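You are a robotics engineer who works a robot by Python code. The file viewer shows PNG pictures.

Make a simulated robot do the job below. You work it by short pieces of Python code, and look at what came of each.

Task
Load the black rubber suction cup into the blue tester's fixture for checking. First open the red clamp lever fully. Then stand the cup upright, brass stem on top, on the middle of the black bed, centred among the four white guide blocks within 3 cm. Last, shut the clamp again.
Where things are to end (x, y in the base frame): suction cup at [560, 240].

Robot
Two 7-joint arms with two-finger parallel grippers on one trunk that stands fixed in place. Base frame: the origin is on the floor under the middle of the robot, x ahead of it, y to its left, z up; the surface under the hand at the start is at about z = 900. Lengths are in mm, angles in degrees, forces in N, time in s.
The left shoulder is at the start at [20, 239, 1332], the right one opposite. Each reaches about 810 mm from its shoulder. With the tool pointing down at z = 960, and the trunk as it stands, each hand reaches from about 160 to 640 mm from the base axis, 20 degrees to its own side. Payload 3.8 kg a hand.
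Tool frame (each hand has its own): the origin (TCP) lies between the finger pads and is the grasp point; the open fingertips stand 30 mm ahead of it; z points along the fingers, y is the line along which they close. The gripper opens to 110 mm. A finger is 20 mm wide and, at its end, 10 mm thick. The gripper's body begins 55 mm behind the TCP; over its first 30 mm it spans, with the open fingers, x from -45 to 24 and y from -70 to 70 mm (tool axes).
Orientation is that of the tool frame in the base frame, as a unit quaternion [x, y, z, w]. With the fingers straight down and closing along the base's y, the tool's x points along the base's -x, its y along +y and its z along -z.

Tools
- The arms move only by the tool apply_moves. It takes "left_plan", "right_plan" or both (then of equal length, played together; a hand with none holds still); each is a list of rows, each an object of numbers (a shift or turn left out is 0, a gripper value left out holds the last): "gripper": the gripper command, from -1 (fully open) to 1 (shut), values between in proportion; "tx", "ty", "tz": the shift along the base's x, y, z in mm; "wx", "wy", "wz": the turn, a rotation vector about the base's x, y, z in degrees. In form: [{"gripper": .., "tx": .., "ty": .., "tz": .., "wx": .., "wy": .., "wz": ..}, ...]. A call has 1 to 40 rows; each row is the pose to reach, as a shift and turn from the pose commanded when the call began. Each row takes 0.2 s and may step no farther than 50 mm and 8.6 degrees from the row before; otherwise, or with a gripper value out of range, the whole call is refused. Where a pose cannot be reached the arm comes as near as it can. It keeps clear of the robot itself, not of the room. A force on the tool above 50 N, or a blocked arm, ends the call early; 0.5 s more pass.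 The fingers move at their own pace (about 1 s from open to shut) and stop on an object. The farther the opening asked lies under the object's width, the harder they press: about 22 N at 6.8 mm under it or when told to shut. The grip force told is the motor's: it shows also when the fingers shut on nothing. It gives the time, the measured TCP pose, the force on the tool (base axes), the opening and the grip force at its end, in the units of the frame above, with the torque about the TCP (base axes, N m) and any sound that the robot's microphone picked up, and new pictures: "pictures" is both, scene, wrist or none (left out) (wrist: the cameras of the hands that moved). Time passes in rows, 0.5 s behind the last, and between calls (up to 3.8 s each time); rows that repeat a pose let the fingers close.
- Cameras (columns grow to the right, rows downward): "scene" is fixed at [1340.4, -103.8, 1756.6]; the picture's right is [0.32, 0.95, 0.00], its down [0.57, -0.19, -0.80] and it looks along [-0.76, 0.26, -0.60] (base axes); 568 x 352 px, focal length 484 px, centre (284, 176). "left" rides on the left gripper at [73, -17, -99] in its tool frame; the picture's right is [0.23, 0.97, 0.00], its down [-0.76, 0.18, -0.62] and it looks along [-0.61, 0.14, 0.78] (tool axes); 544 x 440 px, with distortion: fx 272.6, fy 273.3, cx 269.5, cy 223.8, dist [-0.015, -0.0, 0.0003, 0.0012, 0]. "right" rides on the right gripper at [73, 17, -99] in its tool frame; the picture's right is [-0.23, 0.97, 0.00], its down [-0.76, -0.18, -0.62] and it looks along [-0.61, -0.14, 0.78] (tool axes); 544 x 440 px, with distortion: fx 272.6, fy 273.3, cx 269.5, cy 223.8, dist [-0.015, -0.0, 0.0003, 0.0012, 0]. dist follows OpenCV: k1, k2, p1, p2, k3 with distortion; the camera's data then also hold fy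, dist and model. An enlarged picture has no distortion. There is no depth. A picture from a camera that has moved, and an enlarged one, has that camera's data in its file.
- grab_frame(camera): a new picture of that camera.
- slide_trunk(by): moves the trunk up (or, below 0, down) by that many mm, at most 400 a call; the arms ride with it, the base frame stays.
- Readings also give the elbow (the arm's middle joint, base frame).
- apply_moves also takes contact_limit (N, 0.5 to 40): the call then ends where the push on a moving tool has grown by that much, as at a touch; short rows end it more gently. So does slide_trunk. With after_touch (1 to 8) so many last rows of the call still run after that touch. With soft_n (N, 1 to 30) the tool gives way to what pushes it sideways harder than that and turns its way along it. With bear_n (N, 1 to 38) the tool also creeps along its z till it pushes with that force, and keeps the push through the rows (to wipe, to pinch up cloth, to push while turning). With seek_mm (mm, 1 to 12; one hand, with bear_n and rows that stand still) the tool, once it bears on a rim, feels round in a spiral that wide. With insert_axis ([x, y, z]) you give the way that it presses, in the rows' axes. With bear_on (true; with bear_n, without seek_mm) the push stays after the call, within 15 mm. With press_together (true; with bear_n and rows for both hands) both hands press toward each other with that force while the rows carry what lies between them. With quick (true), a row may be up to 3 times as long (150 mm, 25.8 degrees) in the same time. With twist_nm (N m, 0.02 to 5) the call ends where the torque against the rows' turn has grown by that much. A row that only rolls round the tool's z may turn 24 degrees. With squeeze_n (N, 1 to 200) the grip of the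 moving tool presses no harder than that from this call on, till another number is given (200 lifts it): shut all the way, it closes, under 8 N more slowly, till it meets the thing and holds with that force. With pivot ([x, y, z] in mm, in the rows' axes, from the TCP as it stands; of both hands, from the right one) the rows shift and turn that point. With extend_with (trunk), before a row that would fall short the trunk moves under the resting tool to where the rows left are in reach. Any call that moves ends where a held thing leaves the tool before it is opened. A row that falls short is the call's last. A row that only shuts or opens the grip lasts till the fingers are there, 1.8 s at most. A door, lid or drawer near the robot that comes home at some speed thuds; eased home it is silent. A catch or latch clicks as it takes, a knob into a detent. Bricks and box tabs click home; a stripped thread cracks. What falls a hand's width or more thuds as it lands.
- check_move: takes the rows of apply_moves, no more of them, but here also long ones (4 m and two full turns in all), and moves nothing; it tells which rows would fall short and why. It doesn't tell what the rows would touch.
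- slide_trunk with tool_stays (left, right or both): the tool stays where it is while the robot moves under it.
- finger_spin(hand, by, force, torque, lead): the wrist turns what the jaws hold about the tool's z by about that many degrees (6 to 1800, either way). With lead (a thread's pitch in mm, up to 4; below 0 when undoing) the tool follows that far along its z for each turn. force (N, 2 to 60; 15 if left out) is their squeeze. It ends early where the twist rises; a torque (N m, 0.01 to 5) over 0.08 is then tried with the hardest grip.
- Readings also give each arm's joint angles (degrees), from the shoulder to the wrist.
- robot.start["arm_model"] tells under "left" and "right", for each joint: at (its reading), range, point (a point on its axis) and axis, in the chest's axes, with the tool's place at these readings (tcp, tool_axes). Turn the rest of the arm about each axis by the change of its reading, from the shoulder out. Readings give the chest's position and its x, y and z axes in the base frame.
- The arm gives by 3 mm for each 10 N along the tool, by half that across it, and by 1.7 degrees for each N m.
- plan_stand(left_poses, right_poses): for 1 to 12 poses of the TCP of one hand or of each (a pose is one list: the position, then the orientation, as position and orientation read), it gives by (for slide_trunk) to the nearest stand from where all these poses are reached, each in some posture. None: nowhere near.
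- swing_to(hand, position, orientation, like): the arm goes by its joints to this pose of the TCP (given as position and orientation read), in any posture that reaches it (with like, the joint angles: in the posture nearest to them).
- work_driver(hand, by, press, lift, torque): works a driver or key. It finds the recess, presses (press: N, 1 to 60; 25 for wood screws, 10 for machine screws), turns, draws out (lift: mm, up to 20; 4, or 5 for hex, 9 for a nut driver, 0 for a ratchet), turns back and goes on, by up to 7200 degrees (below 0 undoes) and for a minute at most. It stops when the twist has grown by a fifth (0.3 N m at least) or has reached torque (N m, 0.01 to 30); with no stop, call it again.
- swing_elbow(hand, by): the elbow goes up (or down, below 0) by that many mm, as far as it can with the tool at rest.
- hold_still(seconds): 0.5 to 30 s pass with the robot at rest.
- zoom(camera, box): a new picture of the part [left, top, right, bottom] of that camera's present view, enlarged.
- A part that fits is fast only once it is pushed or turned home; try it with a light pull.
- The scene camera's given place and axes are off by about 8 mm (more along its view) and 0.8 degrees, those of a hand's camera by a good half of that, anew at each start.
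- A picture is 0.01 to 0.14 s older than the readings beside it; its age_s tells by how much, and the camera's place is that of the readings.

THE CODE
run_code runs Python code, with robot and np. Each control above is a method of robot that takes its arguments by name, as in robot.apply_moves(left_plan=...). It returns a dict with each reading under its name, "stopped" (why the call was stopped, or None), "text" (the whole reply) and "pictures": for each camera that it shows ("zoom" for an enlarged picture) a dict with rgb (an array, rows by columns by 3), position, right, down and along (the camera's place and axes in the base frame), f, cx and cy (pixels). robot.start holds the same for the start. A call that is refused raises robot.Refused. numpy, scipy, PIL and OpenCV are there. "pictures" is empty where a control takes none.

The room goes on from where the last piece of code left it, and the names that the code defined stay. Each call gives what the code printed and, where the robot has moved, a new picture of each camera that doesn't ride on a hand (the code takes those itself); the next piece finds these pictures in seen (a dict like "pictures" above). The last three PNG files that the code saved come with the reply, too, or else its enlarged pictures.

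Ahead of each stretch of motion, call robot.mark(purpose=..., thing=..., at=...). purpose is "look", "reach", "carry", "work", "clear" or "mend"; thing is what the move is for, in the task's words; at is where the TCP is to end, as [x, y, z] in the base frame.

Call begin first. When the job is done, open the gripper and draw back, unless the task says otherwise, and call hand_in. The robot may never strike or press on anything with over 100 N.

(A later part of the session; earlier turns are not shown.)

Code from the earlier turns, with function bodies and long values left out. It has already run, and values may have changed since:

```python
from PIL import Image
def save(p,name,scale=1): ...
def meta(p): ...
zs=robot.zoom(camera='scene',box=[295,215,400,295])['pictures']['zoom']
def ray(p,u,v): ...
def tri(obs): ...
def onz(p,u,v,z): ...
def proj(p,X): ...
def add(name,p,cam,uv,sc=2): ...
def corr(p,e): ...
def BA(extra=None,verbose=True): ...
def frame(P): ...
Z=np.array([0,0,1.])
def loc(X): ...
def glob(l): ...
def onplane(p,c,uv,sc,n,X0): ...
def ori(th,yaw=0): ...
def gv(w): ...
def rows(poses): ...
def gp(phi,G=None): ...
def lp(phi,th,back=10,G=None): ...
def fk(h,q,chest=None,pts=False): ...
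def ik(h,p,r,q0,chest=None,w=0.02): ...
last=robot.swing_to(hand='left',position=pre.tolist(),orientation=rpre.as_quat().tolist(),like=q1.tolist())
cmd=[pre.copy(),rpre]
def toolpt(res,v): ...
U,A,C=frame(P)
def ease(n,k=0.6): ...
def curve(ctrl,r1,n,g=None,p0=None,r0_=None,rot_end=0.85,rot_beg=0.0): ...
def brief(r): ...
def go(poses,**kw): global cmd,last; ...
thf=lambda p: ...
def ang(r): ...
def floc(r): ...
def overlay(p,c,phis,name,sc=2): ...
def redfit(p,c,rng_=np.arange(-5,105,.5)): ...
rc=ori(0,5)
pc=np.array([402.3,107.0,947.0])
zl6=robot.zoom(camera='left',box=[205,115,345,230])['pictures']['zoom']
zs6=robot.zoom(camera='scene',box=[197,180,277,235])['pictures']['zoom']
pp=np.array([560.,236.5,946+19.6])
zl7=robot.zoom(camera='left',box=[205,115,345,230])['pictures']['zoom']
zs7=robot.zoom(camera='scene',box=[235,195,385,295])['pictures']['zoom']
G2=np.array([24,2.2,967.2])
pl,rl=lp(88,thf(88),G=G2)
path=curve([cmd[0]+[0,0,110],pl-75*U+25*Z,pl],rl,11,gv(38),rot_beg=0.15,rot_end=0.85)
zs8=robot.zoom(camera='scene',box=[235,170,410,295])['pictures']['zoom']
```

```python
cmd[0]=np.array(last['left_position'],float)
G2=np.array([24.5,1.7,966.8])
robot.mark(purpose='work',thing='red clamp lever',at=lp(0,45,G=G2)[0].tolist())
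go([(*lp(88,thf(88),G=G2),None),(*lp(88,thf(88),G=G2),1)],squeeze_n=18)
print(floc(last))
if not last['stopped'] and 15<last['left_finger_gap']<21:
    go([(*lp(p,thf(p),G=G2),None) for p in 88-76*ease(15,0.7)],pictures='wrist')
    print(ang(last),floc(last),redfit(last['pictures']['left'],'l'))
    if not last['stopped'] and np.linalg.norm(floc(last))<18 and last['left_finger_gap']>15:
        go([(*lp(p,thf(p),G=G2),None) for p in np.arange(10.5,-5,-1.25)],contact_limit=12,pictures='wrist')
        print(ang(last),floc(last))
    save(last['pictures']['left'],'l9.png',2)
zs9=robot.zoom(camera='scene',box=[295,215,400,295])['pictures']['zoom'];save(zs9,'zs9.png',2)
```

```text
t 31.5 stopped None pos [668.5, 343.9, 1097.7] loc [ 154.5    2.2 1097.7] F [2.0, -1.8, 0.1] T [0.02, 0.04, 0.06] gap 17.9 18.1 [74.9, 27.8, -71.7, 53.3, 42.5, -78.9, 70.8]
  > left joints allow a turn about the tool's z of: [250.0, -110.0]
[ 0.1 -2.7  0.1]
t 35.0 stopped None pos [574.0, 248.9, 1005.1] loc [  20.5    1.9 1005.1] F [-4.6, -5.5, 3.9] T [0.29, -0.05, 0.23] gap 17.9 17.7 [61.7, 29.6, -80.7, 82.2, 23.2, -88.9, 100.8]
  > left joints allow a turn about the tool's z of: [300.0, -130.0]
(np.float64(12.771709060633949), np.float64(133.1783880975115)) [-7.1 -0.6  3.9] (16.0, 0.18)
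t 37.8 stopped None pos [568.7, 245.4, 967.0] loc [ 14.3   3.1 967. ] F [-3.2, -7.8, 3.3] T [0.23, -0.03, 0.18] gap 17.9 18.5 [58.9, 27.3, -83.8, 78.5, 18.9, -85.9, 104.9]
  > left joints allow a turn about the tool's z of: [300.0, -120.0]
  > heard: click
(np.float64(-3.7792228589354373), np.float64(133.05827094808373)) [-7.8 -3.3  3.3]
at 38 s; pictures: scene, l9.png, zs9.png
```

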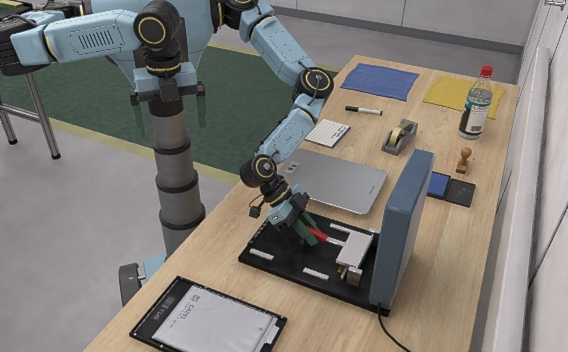

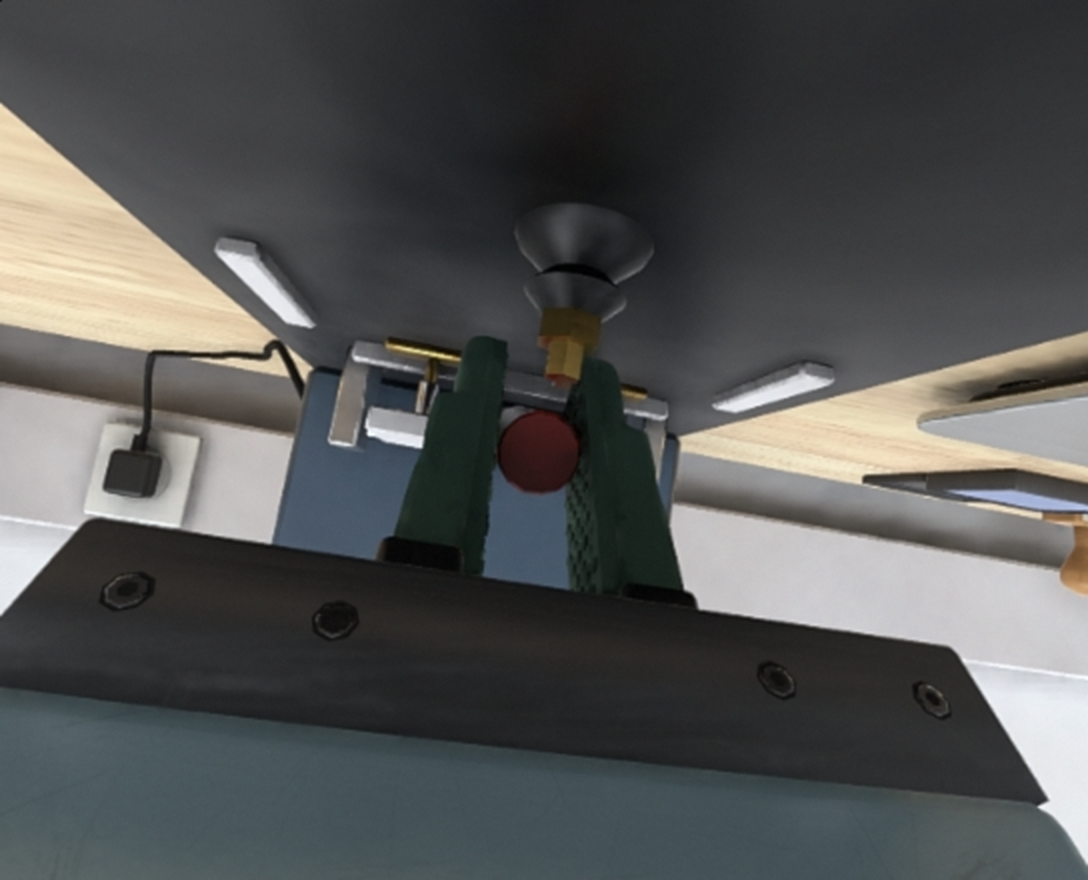

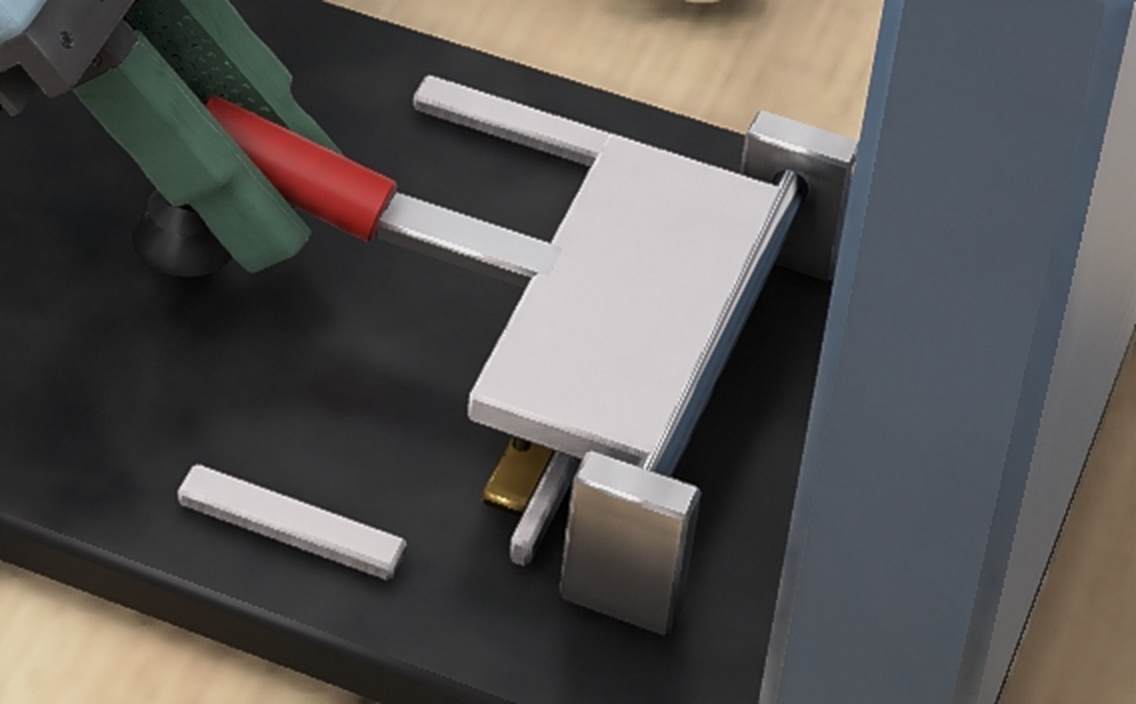

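```python
cmd[0]=np.array(last['left_position'],float)
pe=glob([-15,20,1110])
path=curve([cmd[0]+70*Z-12*U,pe],ori(35),7,gv(70),rot_beg=0.2,rot_end=1)
print(robot.check_move(left_plan=rows(path))['text'])
robot.mark(purpose='clear',thing='red clamp lever',at=pe.tolist())
go([(cmd[0],cmd[1],gv(48))]+path,pictures='wrist')
lf=last['pictures']['left'];save(lf,'lf.png',2)
zsf=robot.zoom(camera='scene',box=[295,215,400,295])['pictures']['zoom'];save(zsf,'zsf.png',2)
print(redfit(zs,'s',np.arange(-3,5,.1)),redfit(zsf,'s',np.arange(-3,5,.1)))
sf=robot.grab_frame(camera='scene')['pictures']['scene']
Image.fromarray(np.vstack([robot.start['pictures']['scene']['rgb'],sf['rgb']])).resize((852,1056)).save('cmp.png')
```

```text
every row is in reach
t 41.1 stopped None pos [539.2, 240.4, 1107.5] loc [ -10.1   20.5 1107.5] F [0.2, 0.7, -0.1] T [0.01, 0.01, -0.01] gap 69.9 0.1 [68.0, 35.2, -72.0, 97.8, 37.6, -103.3, 97.1]
  > left joints allow a turn about the tool's z of: [290.0, -140.0]
(-0.3999999999999977, 0.93) (-0.3999999999999977, 0.92)
at 41 s; pictures: scene, lf.png, zsf.png, cmp.png
```

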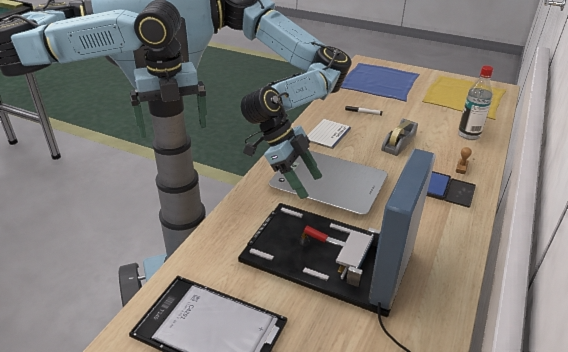

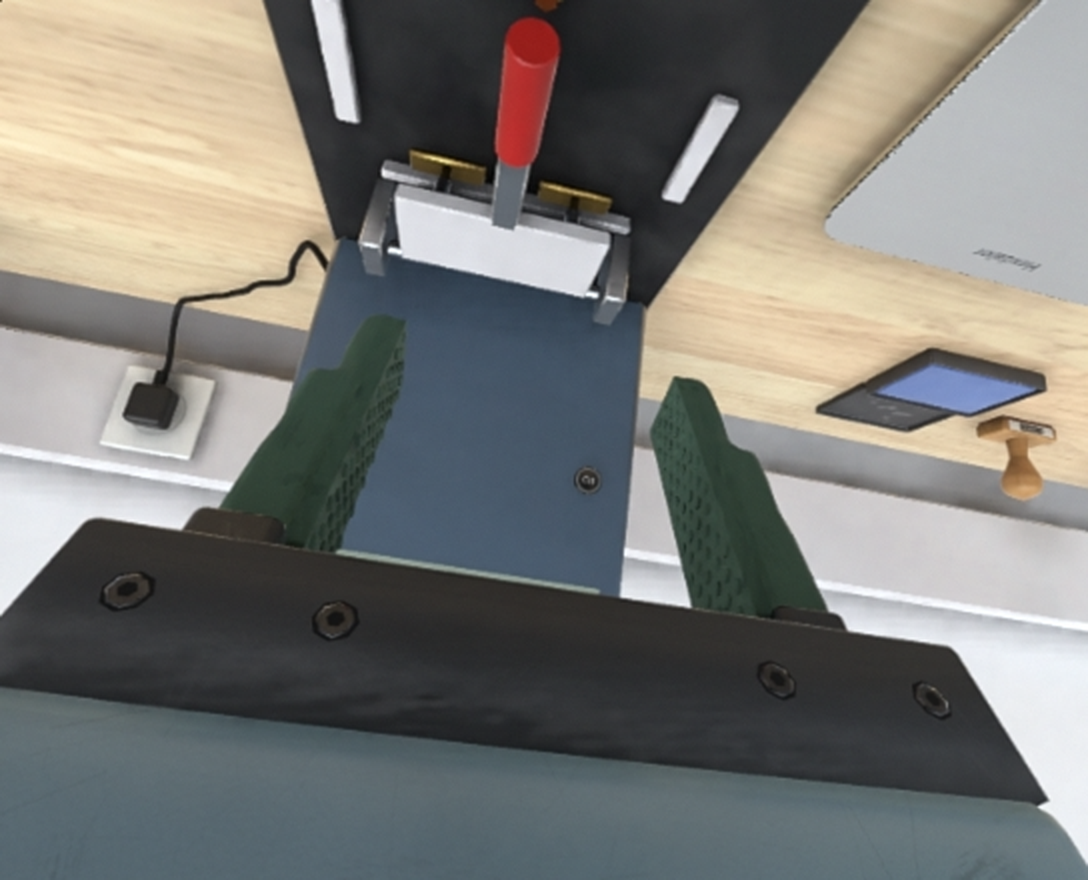

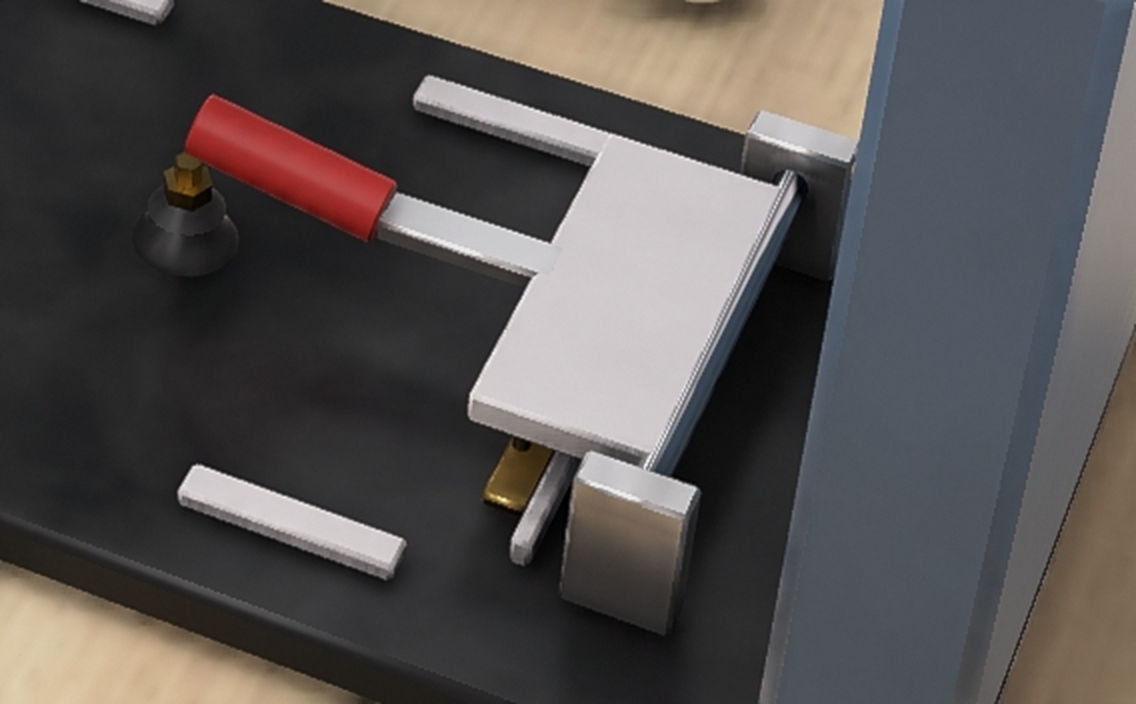

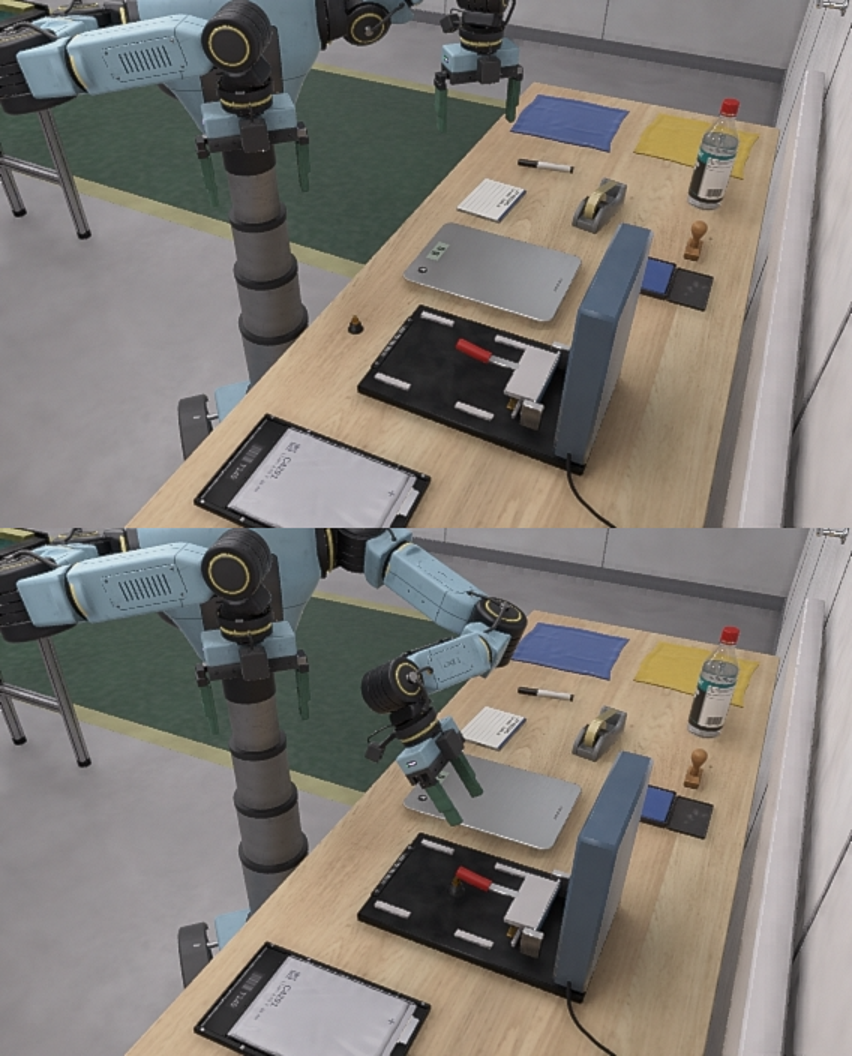

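Request:
hand_in()

```text
Handed in.
```

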